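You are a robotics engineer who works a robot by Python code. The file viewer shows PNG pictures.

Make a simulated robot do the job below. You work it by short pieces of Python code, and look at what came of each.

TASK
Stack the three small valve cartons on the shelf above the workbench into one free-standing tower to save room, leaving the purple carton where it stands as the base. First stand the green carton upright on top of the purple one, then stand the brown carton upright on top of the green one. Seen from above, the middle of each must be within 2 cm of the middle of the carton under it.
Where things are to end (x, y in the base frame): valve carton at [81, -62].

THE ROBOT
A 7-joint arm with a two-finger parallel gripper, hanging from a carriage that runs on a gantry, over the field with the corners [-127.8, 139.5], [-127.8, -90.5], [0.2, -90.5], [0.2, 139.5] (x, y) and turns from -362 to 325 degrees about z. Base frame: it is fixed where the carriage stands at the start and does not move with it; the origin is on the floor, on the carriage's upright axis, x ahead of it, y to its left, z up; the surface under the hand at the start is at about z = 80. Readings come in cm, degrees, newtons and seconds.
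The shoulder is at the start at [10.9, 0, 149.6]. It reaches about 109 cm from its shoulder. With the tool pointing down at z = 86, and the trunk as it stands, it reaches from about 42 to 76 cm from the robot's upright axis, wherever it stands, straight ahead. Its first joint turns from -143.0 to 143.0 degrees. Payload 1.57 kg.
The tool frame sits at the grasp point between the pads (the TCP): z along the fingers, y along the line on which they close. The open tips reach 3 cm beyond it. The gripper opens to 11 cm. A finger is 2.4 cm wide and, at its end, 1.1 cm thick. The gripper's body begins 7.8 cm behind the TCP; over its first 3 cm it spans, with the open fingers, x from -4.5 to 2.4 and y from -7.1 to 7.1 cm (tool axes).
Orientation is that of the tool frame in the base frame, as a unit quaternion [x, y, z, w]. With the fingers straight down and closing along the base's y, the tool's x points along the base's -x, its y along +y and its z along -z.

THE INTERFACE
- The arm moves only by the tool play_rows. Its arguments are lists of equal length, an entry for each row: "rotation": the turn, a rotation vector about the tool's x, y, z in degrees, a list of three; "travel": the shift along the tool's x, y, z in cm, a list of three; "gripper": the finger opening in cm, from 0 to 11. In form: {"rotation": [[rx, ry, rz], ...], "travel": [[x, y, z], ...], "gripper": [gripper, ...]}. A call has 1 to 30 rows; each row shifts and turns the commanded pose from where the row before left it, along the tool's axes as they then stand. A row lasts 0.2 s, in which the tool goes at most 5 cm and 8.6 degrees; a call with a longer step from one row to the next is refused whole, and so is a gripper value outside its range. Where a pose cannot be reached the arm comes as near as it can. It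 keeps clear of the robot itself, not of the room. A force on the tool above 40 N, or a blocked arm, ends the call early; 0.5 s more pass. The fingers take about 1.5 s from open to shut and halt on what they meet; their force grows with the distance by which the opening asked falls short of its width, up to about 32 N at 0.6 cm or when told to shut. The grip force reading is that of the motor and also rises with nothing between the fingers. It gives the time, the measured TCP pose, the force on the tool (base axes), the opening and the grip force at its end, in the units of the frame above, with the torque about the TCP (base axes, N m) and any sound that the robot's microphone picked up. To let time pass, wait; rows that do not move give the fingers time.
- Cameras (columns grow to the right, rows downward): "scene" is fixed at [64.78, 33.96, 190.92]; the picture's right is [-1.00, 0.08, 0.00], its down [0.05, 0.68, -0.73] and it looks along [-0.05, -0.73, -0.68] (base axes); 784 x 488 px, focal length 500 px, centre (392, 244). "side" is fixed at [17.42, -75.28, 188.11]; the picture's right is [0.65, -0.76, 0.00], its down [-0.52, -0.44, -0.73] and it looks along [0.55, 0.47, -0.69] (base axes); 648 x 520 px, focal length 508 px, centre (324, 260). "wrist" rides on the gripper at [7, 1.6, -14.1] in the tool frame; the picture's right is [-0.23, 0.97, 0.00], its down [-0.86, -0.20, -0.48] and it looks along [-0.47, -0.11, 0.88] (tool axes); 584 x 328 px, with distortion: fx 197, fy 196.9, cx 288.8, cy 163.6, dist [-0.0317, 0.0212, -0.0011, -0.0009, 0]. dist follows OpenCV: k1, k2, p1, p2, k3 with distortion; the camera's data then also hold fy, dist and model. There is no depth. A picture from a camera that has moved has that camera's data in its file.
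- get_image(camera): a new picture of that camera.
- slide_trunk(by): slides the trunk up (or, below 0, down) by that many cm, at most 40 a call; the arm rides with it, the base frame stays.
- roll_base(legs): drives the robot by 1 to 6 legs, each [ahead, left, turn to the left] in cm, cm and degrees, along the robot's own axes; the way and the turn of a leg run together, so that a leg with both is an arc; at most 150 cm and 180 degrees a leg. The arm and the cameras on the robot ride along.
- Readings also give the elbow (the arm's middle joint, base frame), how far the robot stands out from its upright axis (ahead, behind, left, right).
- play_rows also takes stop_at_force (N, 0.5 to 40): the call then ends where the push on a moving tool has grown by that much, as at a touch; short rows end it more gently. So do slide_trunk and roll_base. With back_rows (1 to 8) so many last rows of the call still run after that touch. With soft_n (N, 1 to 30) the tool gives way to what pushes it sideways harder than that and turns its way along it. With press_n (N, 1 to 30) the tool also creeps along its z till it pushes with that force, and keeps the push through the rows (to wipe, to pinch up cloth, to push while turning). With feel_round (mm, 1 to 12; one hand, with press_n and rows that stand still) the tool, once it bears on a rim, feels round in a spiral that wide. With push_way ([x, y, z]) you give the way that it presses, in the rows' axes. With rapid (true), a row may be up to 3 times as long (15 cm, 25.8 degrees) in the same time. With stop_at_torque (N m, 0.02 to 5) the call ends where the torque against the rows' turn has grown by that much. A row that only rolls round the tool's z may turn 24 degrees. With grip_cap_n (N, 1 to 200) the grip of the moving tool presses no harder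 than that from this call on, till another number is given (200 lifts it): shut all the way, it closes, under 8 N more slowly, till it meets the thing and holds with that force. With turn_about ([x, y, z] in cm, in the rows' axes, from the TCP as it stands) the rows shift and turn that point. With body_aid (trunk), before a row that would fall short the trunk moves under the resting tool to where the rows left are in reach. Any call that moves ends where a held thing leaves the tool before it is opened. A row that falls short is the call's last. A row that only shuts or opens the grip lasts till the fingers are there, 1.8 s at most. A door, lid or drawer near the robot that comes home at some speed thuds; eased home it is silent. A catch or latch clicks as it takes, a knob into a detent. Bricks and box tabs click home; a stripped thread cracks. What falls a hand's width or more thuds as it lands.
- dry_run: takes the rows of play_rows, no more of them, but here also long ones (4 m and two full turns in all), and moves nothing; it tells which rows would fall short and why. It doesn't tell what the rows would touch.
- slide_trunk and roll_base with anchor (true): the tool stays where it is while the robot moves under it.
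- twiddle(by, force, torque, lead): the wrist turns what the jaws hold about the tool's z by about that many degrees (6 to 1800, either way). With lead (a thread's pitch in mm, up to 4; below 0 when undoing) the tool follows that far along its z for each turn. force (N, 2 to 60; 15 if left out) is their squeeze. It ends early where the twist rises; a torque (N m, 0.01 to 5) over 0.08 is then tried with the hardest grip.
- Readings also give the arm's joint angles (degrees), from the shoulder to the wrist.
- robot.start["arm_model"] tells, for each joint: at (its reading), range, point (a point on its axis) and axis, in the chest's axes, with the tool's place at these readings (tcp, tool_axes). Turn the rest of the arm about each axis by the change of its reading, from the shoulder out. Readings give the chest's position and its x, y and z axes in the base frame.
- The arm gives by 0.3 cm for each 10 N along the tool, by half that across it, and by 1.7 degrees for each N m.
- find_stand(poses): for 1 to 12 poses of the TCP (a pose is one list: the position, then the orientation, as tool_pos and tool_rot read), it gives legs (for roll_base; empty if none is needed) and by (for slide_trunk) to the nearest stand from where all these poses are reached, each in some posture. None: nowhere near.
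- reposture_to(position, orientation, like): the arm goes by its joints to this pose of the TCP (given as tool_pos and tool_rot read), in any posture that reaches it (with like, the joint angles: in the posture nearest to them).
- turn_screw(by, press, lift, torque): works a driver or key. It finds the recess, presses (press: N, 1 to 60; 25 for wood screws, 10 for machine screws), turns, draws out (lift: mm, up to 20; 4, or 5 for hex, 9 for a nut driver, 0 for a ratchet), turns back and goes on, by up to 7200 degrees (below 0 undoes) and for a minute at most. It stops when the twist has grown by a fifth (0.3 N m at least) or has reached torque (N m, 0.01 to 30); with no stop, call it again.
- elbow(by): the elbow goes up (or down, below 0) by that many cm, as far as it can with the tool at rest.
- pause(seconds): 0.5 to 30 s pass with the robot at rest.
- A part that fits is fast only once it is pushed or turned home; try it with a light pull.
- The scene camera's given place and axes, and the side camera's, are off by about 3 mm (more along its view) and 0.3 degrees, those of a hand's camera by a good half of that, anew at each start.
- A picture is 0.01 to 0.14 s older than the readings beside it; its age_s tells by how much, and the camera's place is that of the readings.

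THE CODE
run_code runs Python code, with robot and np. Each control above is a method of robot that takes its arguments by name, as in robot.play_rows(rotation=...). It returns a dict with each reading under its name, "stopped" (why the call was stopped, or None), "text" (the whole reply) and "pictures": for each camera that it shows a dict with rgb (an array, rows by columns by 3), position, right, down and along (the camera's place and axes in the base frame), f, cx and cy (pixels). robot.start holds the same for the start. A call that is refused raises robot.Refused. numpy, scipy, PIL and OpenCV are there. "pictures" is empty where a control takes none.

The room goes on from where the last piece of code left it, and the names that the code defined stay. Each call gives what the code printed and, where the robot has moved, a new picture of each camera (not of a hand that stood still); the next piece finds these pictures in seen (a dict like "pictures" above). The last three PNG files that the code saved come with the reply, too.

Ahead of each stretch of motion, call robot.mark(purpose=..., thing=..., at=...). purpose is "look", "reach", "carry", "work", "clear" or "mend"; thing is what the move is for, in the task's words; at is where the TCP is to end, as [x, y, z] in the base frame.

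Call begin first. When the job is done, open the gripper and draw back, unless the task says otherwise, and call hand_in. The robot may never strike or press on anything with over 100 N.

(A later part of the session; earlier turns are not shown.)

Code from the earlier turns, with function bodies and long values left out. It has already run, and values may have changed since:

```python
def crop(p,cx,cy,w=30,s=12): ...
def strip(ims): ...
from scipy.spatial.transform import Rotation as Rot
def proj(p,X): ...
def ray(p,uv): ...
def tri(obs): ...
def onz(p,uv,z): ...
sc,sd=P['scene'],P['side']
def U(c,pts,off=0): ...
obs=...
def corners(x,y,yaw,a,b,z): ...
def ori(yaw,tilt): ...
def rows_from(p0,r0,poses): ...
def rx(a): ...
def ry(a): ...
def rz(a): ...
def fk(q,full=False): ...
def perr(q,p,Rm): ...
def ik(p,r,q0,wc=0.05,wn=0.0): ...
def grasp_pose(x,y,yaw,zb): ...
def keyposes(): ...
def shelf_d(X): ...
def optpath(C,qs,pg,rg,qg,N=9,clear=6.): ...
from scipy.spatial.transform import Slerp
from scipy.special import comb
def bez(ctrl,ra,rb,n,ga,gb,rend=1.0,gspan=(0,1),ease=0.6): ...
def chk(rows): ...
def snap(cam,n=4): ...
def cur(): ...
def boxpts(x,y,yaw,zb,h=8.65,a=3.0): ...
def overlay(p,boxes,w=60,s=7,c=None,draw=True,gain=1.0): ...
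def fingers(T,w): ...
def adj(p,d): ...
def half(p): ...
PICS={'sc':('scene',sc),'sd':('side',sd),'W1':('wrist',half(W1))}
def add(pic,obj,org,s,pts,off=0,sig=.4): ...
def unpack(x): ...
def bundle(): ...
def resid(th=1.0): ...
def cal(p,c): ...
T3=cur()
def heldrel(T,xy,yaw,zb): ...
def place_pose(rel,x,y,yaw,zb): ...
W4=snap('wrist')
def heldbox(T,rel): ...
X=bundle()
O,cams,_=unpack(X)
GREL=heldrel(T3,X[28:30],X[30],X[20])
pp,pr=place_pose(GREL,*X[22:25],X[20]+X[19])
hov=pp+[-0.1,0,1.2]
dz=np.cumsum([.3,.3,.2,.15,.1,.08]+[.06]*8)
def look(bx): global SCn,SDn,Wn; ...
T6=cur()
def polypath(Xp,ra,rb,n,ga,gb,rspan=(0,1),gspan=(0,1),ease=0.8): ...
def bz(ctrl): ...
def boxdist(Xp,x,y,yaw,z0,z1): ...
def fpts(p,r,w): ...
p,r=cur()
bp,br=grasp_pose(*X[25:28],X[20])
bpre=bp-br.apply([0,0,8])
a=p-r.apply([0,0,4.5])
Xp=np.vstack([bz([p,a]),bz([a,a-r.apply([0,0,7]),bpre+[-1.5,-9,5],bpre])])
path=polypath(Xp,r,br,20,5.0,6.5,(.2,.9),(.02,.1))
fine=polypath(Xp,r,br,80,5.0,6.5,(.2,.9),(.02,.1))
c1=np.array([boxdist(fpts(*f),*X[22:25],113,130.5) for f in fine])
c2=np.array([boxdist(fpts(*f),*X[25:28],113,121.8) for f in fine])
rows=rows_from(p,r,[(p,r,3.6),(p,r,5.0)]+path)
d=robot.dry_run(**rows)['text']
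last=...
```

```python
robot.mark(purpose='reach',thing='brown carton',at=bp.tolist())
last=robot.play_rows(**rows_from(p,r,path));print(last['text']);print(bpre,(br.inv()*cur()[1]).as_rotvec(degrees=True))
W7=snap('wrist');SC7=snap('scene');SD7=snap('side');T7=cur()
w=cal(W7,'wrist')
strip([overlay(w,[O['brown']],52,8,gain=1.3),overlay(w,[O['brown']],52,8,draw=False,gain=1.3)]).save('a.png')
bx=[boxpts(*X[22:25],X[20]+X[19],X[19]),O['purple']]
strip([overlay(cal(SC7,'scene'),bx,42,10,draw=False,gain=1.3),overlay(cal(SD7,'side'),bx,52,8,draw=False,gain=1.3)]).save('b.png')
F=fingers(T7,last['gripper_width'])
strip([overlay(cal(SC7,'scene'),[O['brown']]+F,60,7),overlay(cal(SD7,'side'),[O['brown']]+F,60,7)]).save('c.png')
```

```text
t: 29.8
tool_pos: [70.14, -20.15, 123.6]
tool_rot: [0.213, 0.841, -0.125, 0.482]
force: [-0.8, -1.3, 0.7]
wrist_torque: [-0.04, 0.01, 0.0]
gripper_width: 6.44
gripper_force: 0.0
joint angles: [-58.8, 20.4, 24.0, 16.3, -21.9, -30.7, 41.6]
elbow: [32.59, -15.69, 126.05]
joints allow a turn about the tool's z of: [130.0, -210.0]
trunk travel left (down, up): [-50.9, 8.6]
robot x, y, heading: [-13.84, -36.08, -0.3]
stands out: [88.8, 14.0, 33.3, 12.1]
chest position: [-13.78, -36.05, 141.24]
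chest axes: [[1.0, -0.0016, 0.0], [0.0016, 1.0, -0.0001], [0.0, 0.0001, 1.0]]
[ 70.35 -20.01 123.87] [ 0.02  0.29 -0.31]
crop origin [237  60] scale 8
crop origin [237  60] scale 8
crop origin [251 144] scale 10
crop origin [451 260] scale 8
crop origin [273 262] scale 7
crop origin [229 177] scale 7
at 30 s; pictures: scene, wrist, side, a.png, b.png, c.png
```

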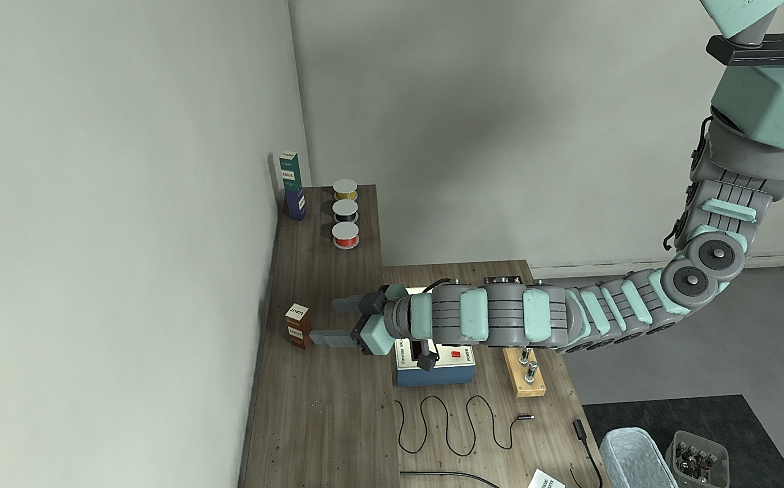

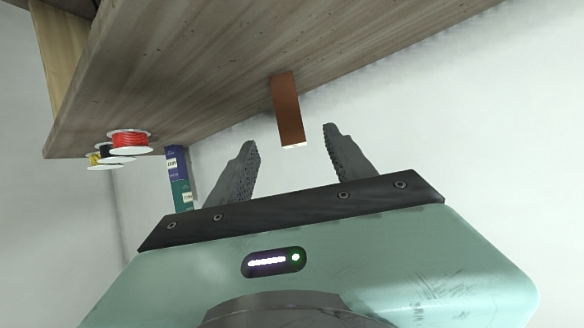

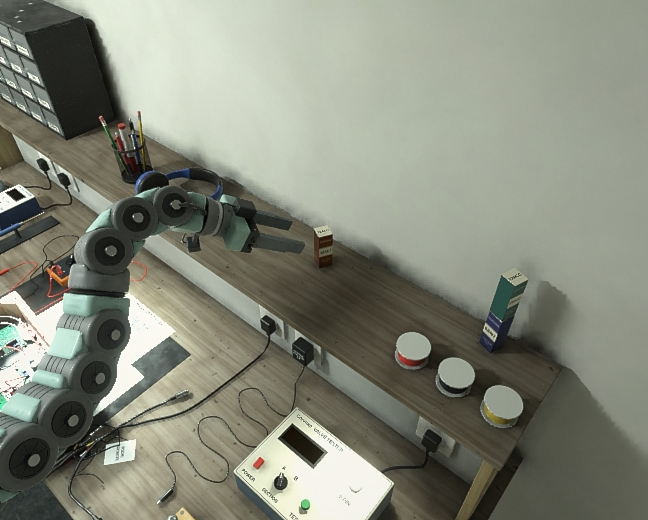

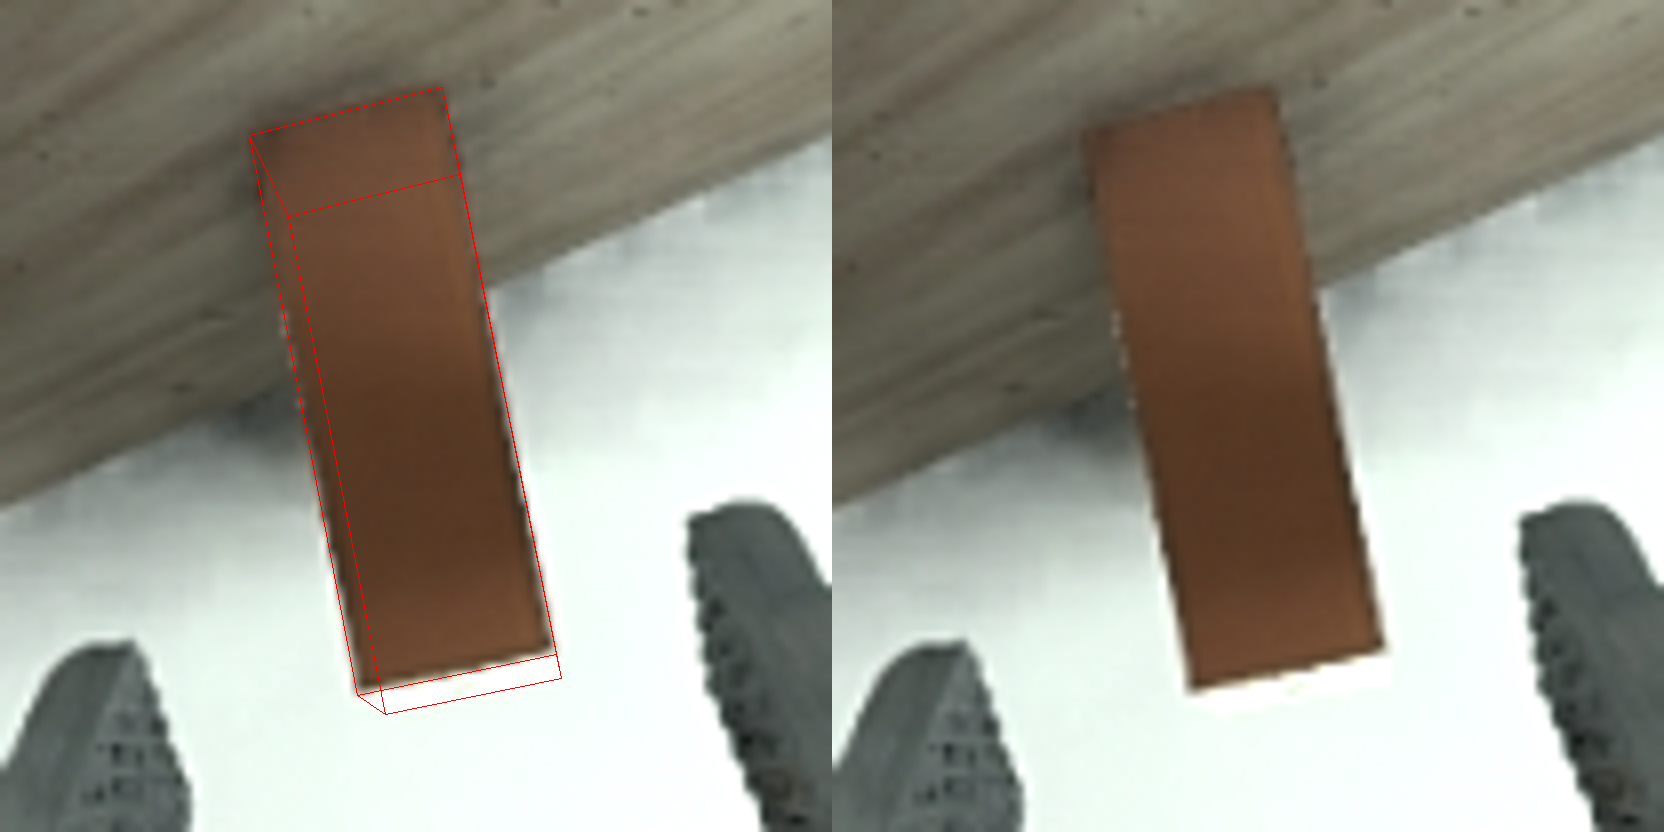

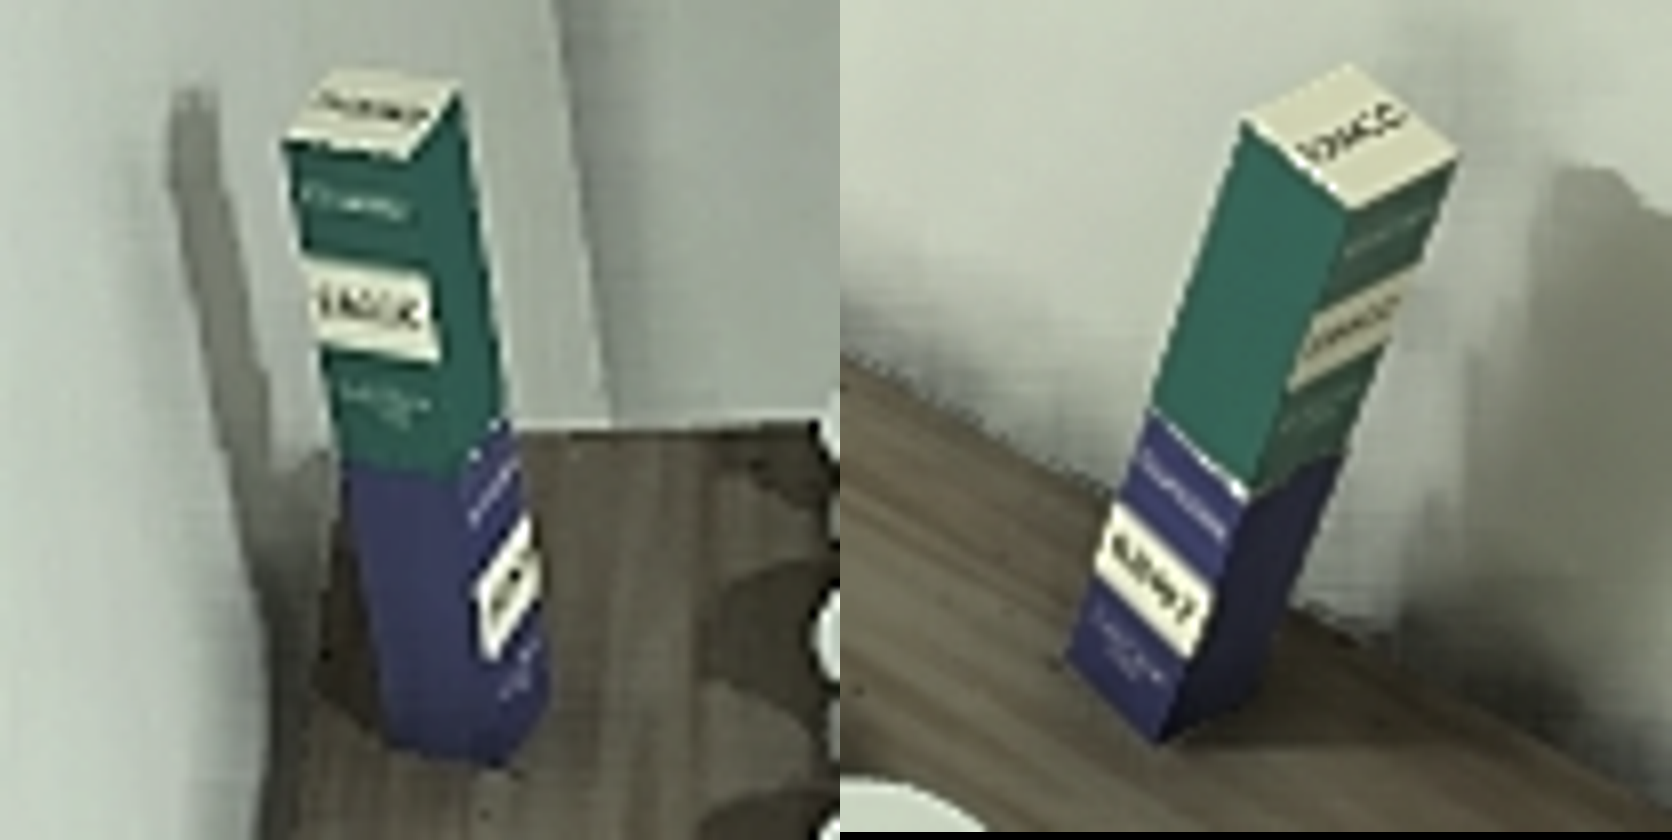

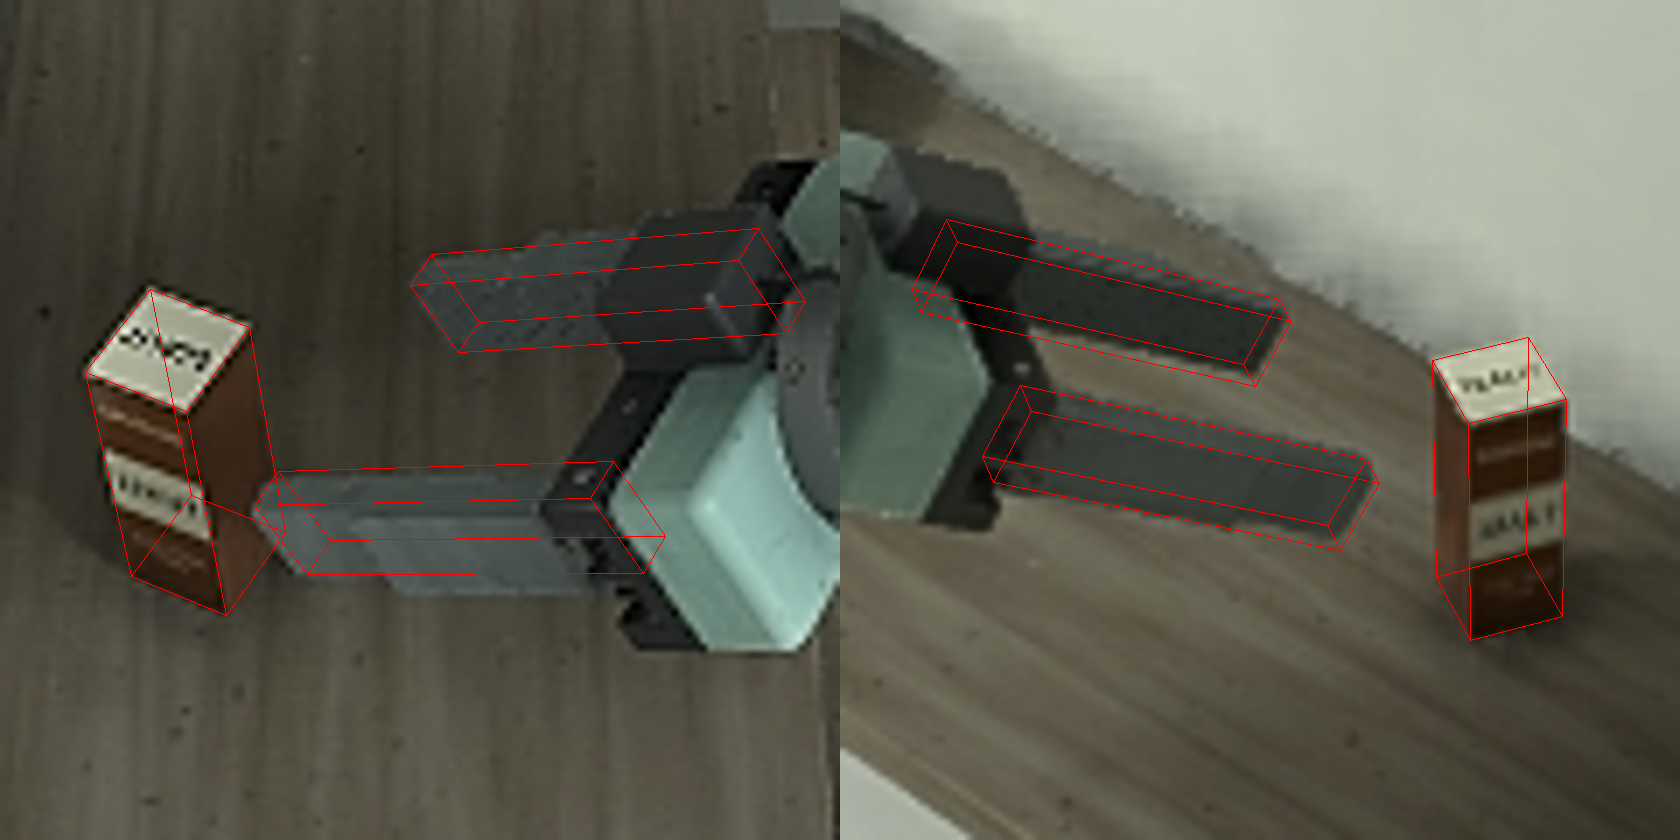

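```python
p,r=cur();ps=0.45*p+0.55*bpre
tgt=bp+br.apply([0,-0.05,0])
path=bez([ps,tgt],br,br,7,6.5,4.8,ease=0.8)+[(tgt,br,4.2),(tgt,br,0)]
rows=rows_from(ps,br,path);chk(rows)
robot.mark(purpose='reach',thing='brown carton',at=bp.tolist())
last=robot.play_rows(**rows,grip_cap_n=10);print(last['text']);print(bp,(br.inv()*cur()[1]).as_rotvec(degrees=True))
T8=cur();BREL=heldrel(T8,X[25:27],X[27],X[20]);print(BREL[0],GREL[0])
W8=snap('wrist');w=cal(W8,'wrist')
strip([overlay(w,[O['brown']],70,6,c=np.array([290,130])),overlay(w,[O['brown']],70,6,c=np.array([290,130]),draw=False)]).save('a.png')
strip([overlay(cal(snap('scene'),'scene'),[O['brown']],40,10),overlay(cal(snap('side'),'side'),[O['brown']],40,10)]).save('b.png')
# where the green top is now
a_=[(251+x/10,144+y/10) for x,y in [(281,141),(408,161),(463,86),(335,68)]]
b_=[(451+(x-840)/8,260+y/8) for x,y in [(1347,62),(1240,117),(1347,209),(1458,154)]]
tt=np.array([tri([(cal(SC7,'scene'),u),(cal(SD7,'side'),v)])[0] for u,v in zip(a_,b_)]);print(tt,tt.mean(0))
tp=np.array([tri([(cal(sc,'scene'),u),(cal(sd,'side'),v)])[0] for u,v in zip(obs['purple']['sct'],obs['purple']['sdt'])]);print(tp.mean(0))
```

```text
n 9 max step 2.02 0.0
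t: 33.2
tool_pos: [76.37, -23.32, 119.9]
tool_rot: [0.213, 0.84, -0.126, 0.483]
force: [-0.4, -0.1, 0.8]
mean force: [0.11, -0.11, 0.01]
wrist_torque: [0.01, -0.03, -0.01]
gripper_width: 2.94
gripper_force: 8.7
joint angles: [-56.8, 24.0, 23.2, 9.1, -27.7, -23.1, 44.7]
elbow: [35.1, -15.78, 127.54]
joints allow a turn about the tool's z of: [130.0, -250.0]
trunk travel left (down, up): [-50.9, 8.6]
robot x, y, heading: [-13.84, -36.08, -0.3]
stands out: [94.1, 14.0, 30.5, 12.1]
chest position: [-13.78, -36.04, 141.32]
chest axes: [[1.0, -0.0016, 0.0], [0.0016, 1.0, 0.0], [0.0, 0.0, 1.0]]
[ 76.43 -23.34 119.87] [ 0.11  0.12 -0.33]
[5.18 0.05 4.68] [5.25 0.09 4.67]
crop origin [220  60] scale 6
crop origin [220  60] scale 6
crop origin [260 287] scale 10
crop origin [283 207] scale 10
[[ 82.85 -60.37 130.51]
 [ 80.03 -59.43 130.48]
 [ 78.99 -62.21 130.55]
 [ 81.89 -63.21 130.51]] [ 80.94 -61.31 130.51]
[ 80.92 -61.47 121.74]
at 33 s; pictures: scene, wrist, side, a.png, b.png
```

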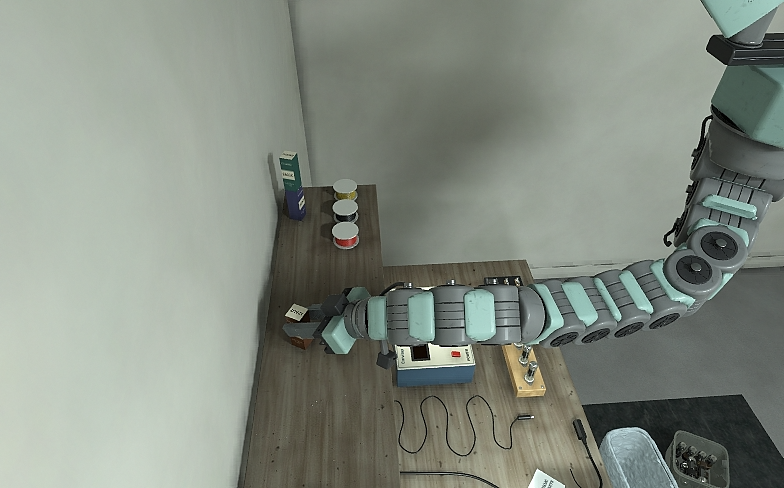

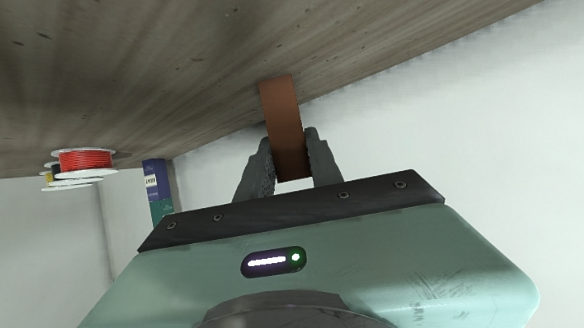

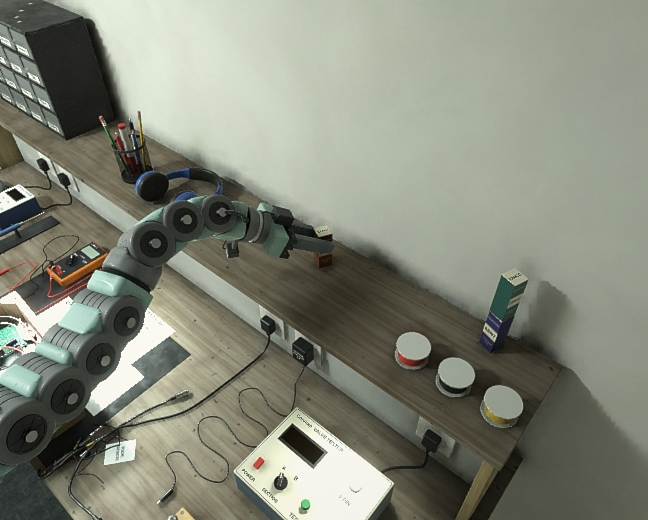

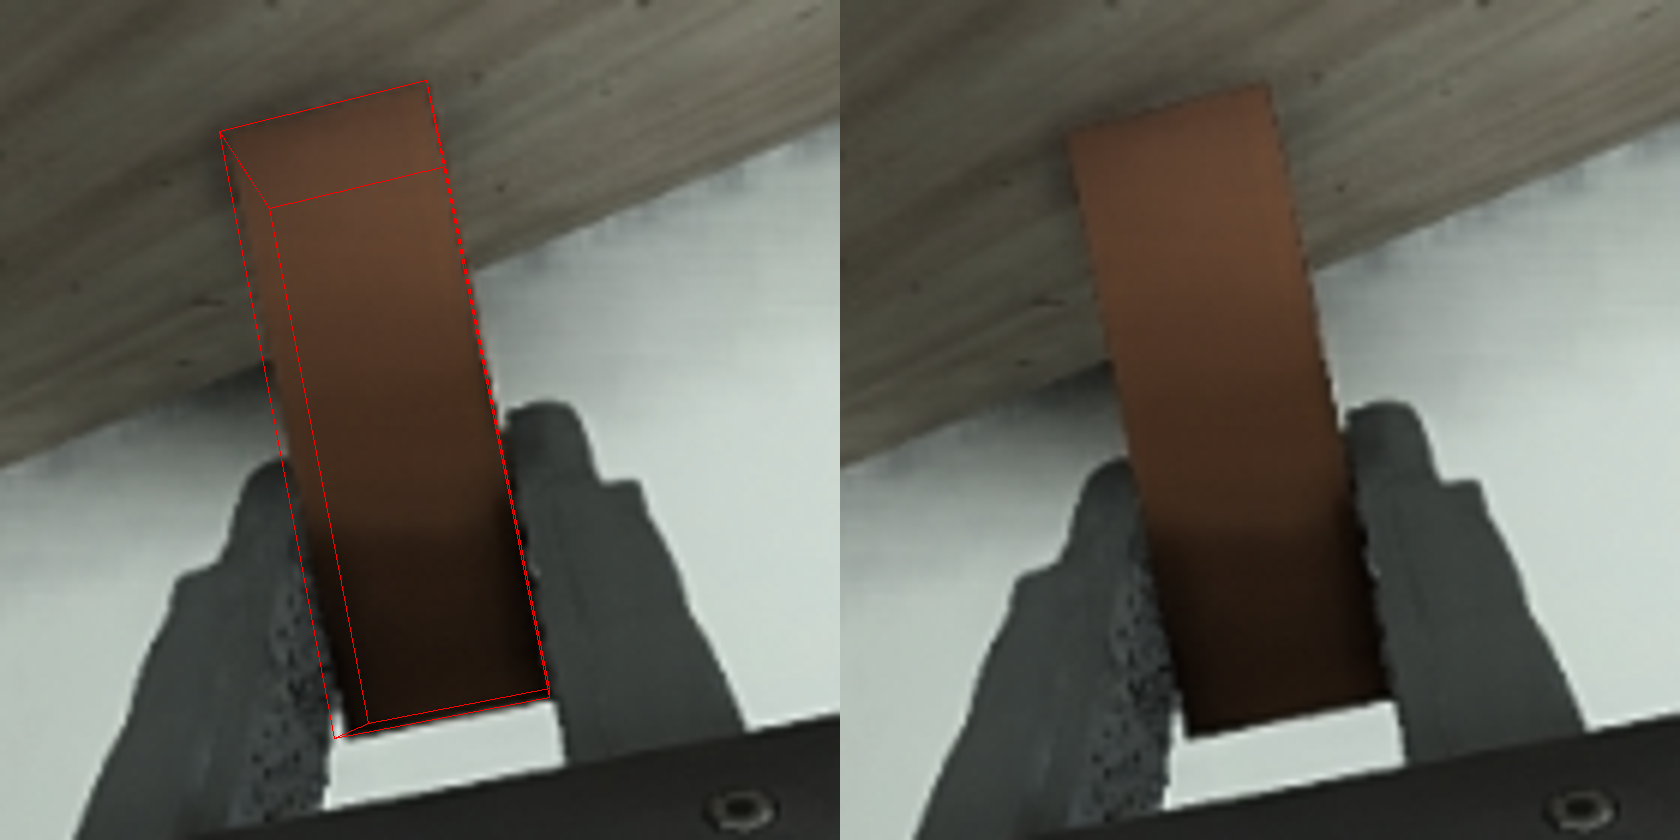

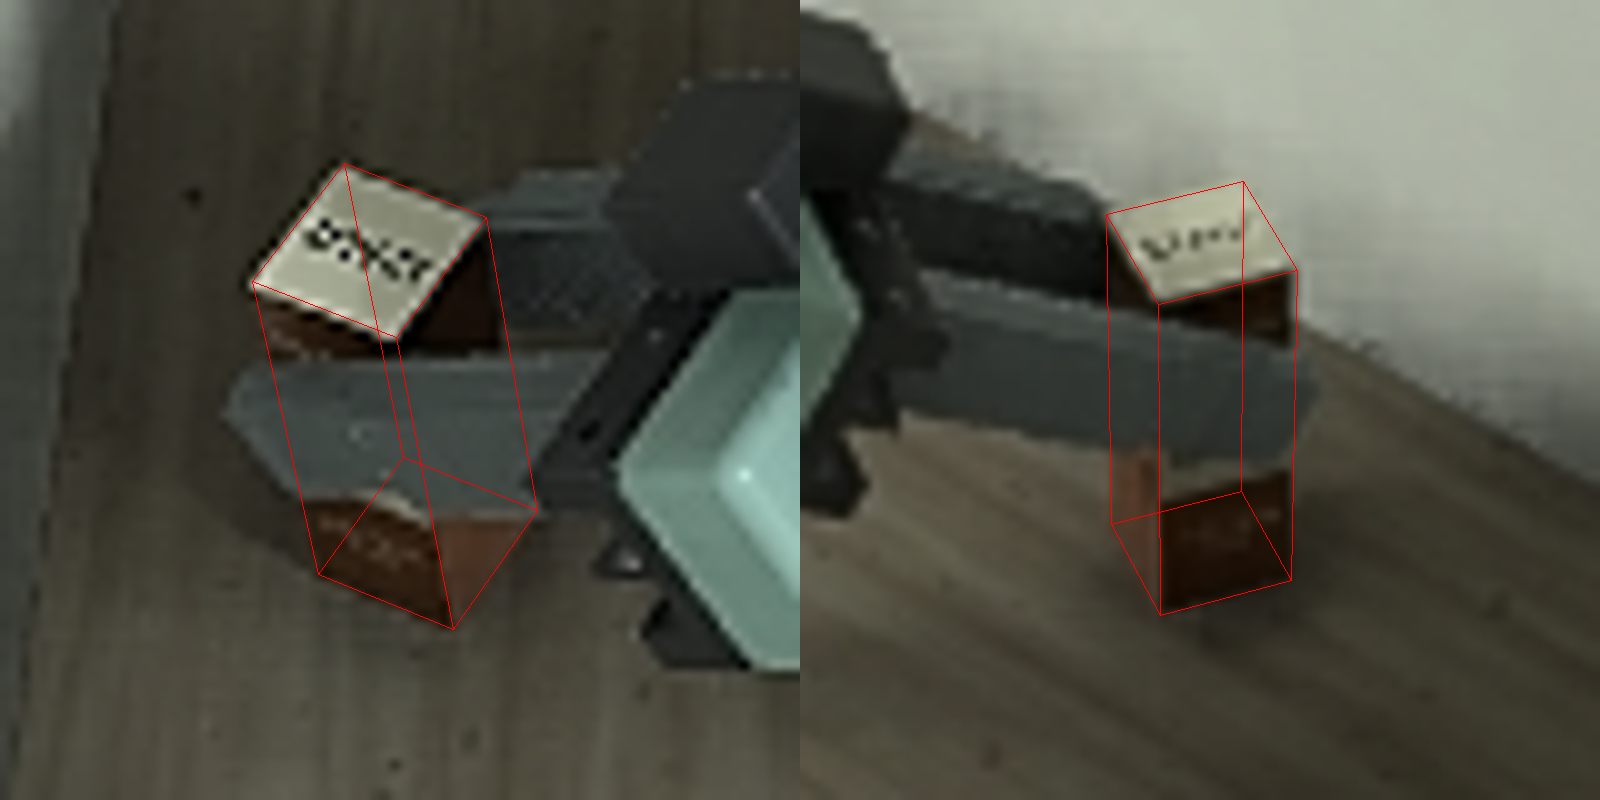

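```python
BREL=(BREL[0]+[0,0.07,0],BREL[1])
p2,r2=place_pose(BREL,80.9,-61.45,-19.3,130.47);print(p2)
p,r=cur();hov=p2+[-0.1,0,1.3]
Xp=bz([p,p+[0,0,13],hov+[-2.5,24,4],hov+[-0.4,2.5,3],hov])
path=polypath(Xp,r,r2,21,0,0,(.08,.85),ease=0.85);rows=rows_from(p,r,path);chk(rows)
cl=[boxdist(heldbox(f,BREL),80.95,-61.38,-19.3,113,130.5) for f in path];print(np.array(cl))
print(np.array([f[0] for f in path])[10:], max(fpts(f[0],f[1],3)[:,0].max() for f in path))
d=robot.dry_run(**rows_from(p,r,path+[(p2,r2,0),(p2-r2.apply([0,0,12]),r2,5)]))['text'];print(d)
if d.startswith('every') and min(cl)>1.2:
    robot.mark(purpose='carry',thing='brown carton',at=p2.tolist())
    last=robot.play_rows(**rows);print(last['text']);print(hov,(r2.inv()*cur()[1]).as_rotvec(degrees=True))
    T9=cur();GB=boxpts(80.95,-61.38,-19.3,121.77,8.7);look([heldbox(T9,BREL),GB,O['purple']])
```

```text
[ 79.51 -61.04 137.3 ]
n 21 max step 4.25 1.08
[33.53 33.51 33.44 33.23 32.77 31.85 30.27 27.94 24.89 21.3  17.41 13.57  9.99  6.87  4.48  3.03  2.51  2.15  1.81  1.52  1.27]
[[ 77.42 -39.63 138.26]
 [ 77.74 -43.64 139.36]
 [ 78.06 -47.48 140.03]
 [ 78.37 -50.98 140.33]
 [ 78.65 -53.98 140.35]
 [ 78.89 -56.41 140.16]
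 [ 79.08 -58.24 139.84]
 [ 79.21 -59.52 139.49]
 [ 79.31 -60.31 139.14]
 [ 79.37 -60.77 138.86]
 [ 79.41 -61.04 138.6 ]] 83.28133496872388
every row is in reach
t: 38.1
tool_pos: [79.21, -61.04, 138.48]
tool_rot: [0.146, 0.853, -0.087, 0.493]
force: [-0.6, 0.1, -0.4]
wrist_torque: [0.0, -0.01, -0.03]
gripper_width: 2.93
gripper_force: 8.3
joint angles: [-26.1, 37.4, 27.0, 2.6, -4.5, -18.1, -16.1]
elbow: [39.32, -42.19, 146.01]
joints allow a turn about the tool's z of: [180.0, -170.0]
trunk travel left (down, up): [-50.7, 8.8]
robot x, y, heading: [-13.84, -36.08, -0.3]
stands out: [97.0, 14.0, 15.0, 28.5]
chest position: [-13.71, -35.96, 140.96]
chest axes: [[1.0, -0.0016, 0.0], [0.0016, 1.0, 0.0], [0.0, 0.0, 1.0]]
[ 79.41 -61.04 138.6 ] [ 0.26 -0.21  0.25]
crop origin [215  30] scale 6
crop origin [215  30] scale 6
crop origin [239 117] scale 8
crop origin [239 117] scale 8
crop origin [440 222] scale 6
crop origin [440 222] scale 6
at 38 s; pictures: scene, wrist, side, a.png, b.png, c.png
```

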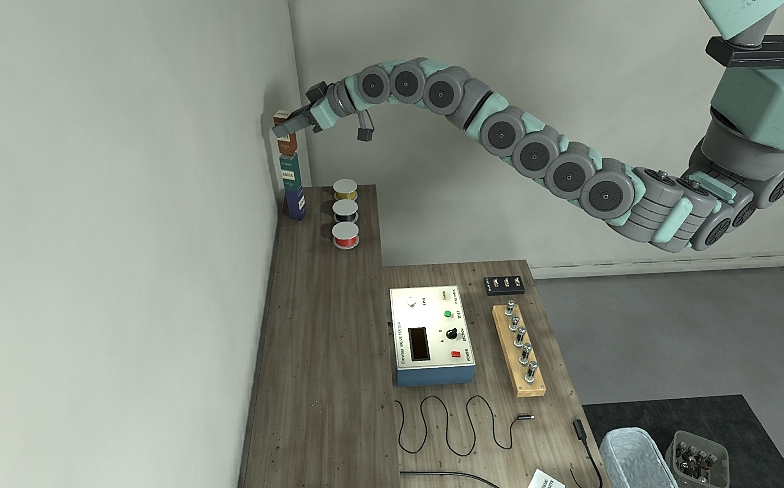

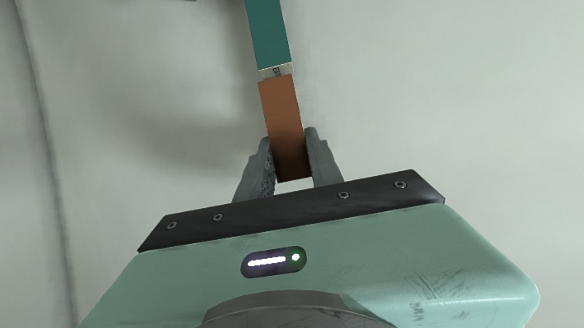

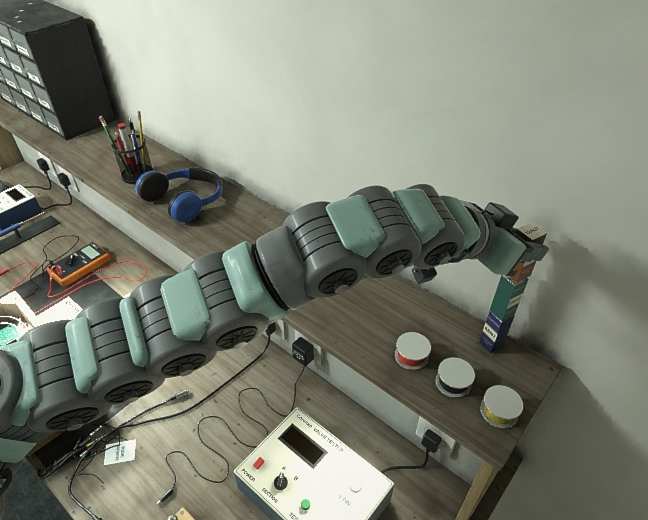

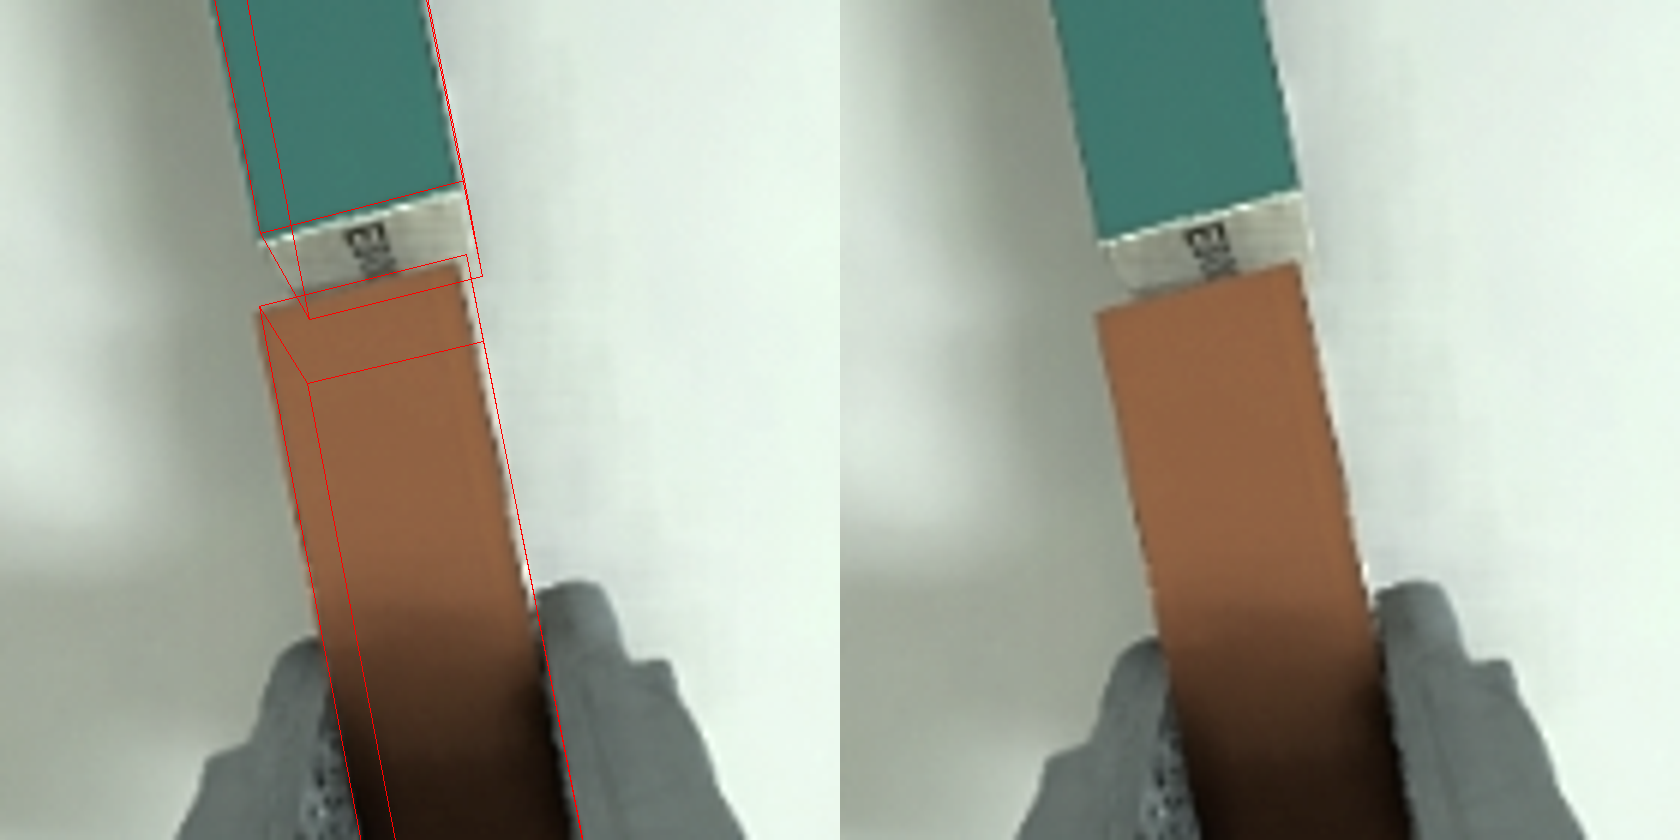

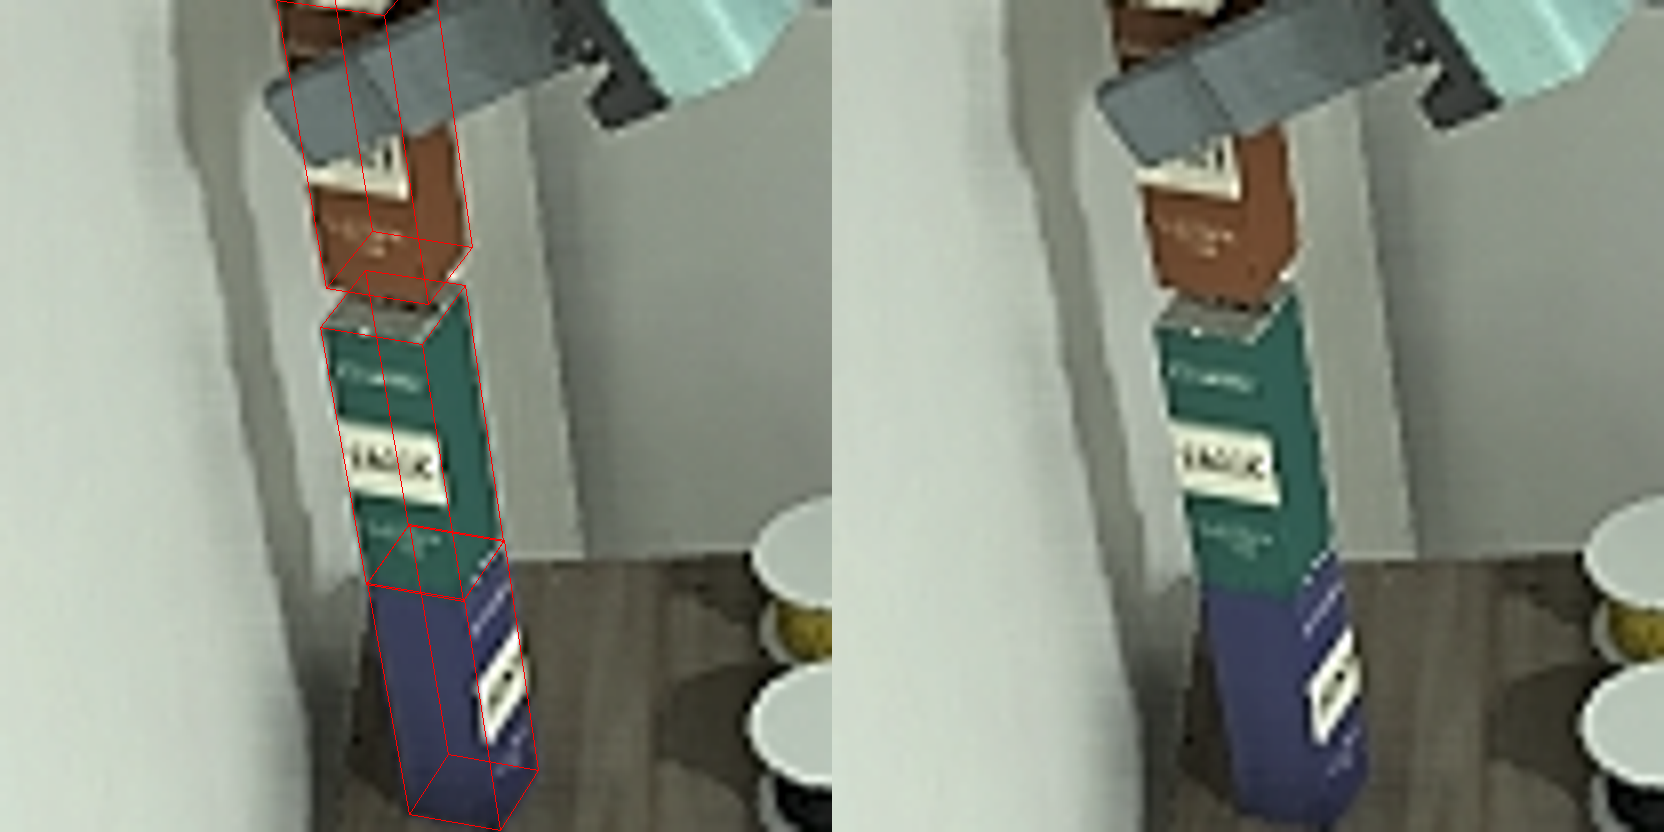

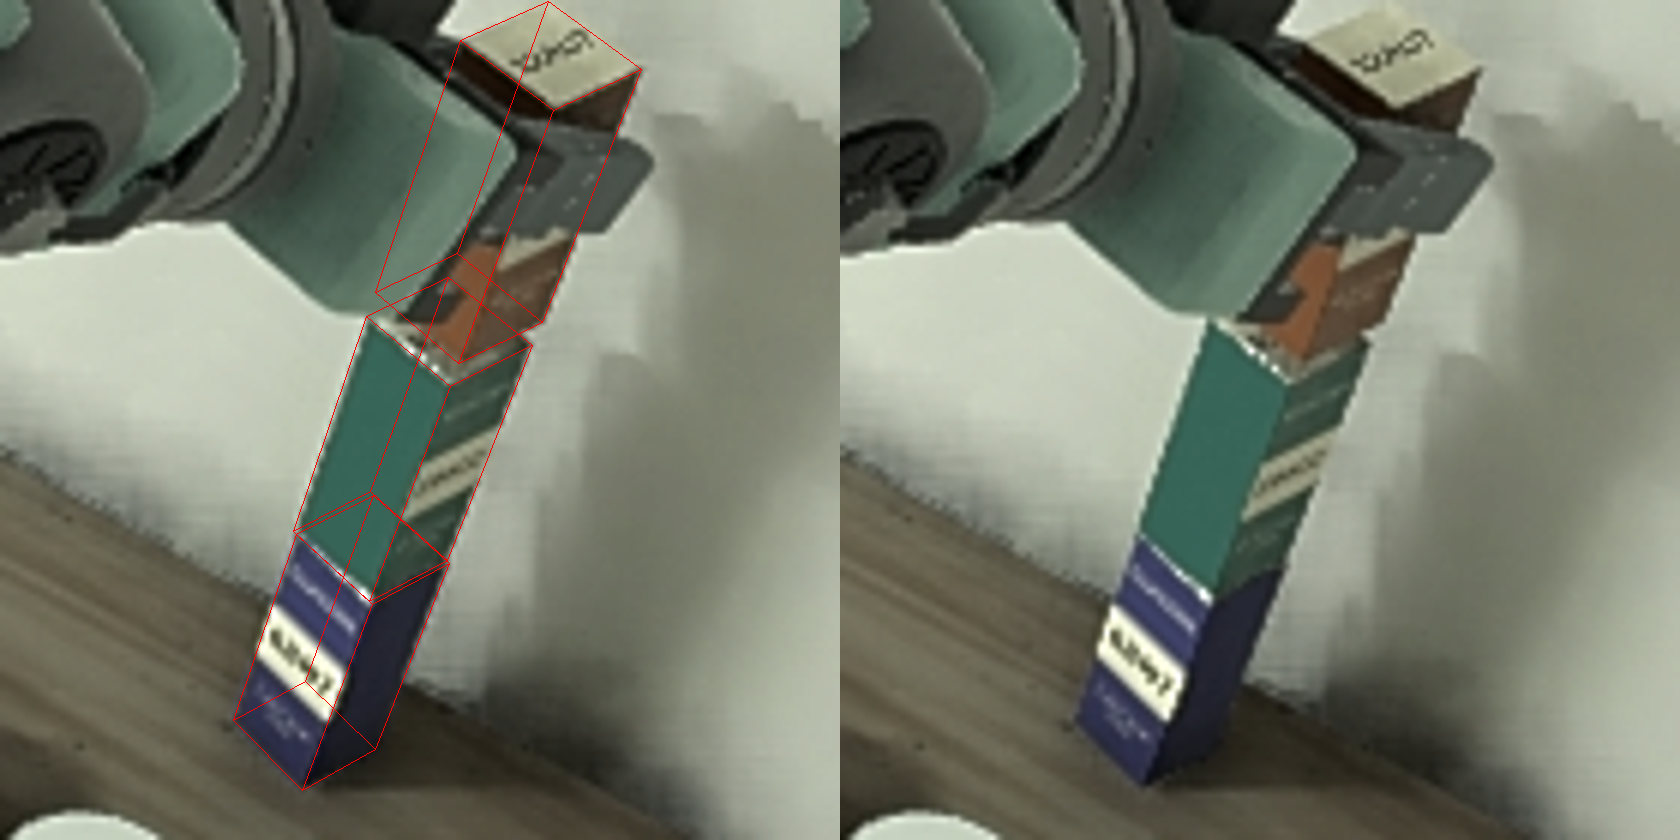

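```python
p,r=cur()
dz=np.cumsum([.25,.25,.2,.15,.1,.08]+[.06]*9)
path=[(p+[0.18*min(1,d/0.5),0,-d],r,0) for d in dz]
rows=rows_from(p,r,path);d=robot.dry_run(**rows)['text'];print(d)
if d.startswith('every'):
    robot.mark(purpose='carry',thing='brown carton',at=p2.tolist())
    last=robot.play_rows(**rows,stop_at_force=2.0);print(last['text']);print(p2)
    T10=cur();look([heldbox(T10,BREL),GB,O['purple']])
```

```text
every row is in reach
t: 40.3
tool_pos: [79.43, -61.18, 137.44]
tool_rot: [0.147, 0.853, -0.087, 0.493]
force: [1.1, 0.3, 1.0]
wrist_torque: [0.03, 0.04, 0.02]
gripper_width: 2.93
gripper_force: 8.1
joint angles: [-25.0, 35.7, 26.6, 3.8, -0.8, -18.9, -15.3]
elbow: [39.44, -42.49, 144.49]
joints allow a turn about the tool's z of: [180.0, -170.0]
trunk travel left (down, up): [-50.8, 8.7]
robot x, y, heading: [-13.84, -36.08, -0.3]
stands out: [97.2, 14.0, 14.5, 28.5]
chest position: [-13.7, -35.96, 140.99]
chest axes: [[1.0, -0.0016, 0.0001], [0.0016, 1.0, 0.0], [-0.0001, 0.0, 1.0]]
stopped in row 8: the force on the tool changed by as much as was asked; the commanded pose now lies on the row's line, as far along as the tool got
[ 79.51 -61.04 137.3 ]
crop origin [215  30] scale 6
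crop origin [215  30] scale 6
crop origin [239 118] scale 8
crop origin [239 118] scale 8
crop origin [439 224] scale 6
crop origin [439 224] scale 6
at 40 s; pictures: scene, wrist, side, a.png, b.png, c.png
```

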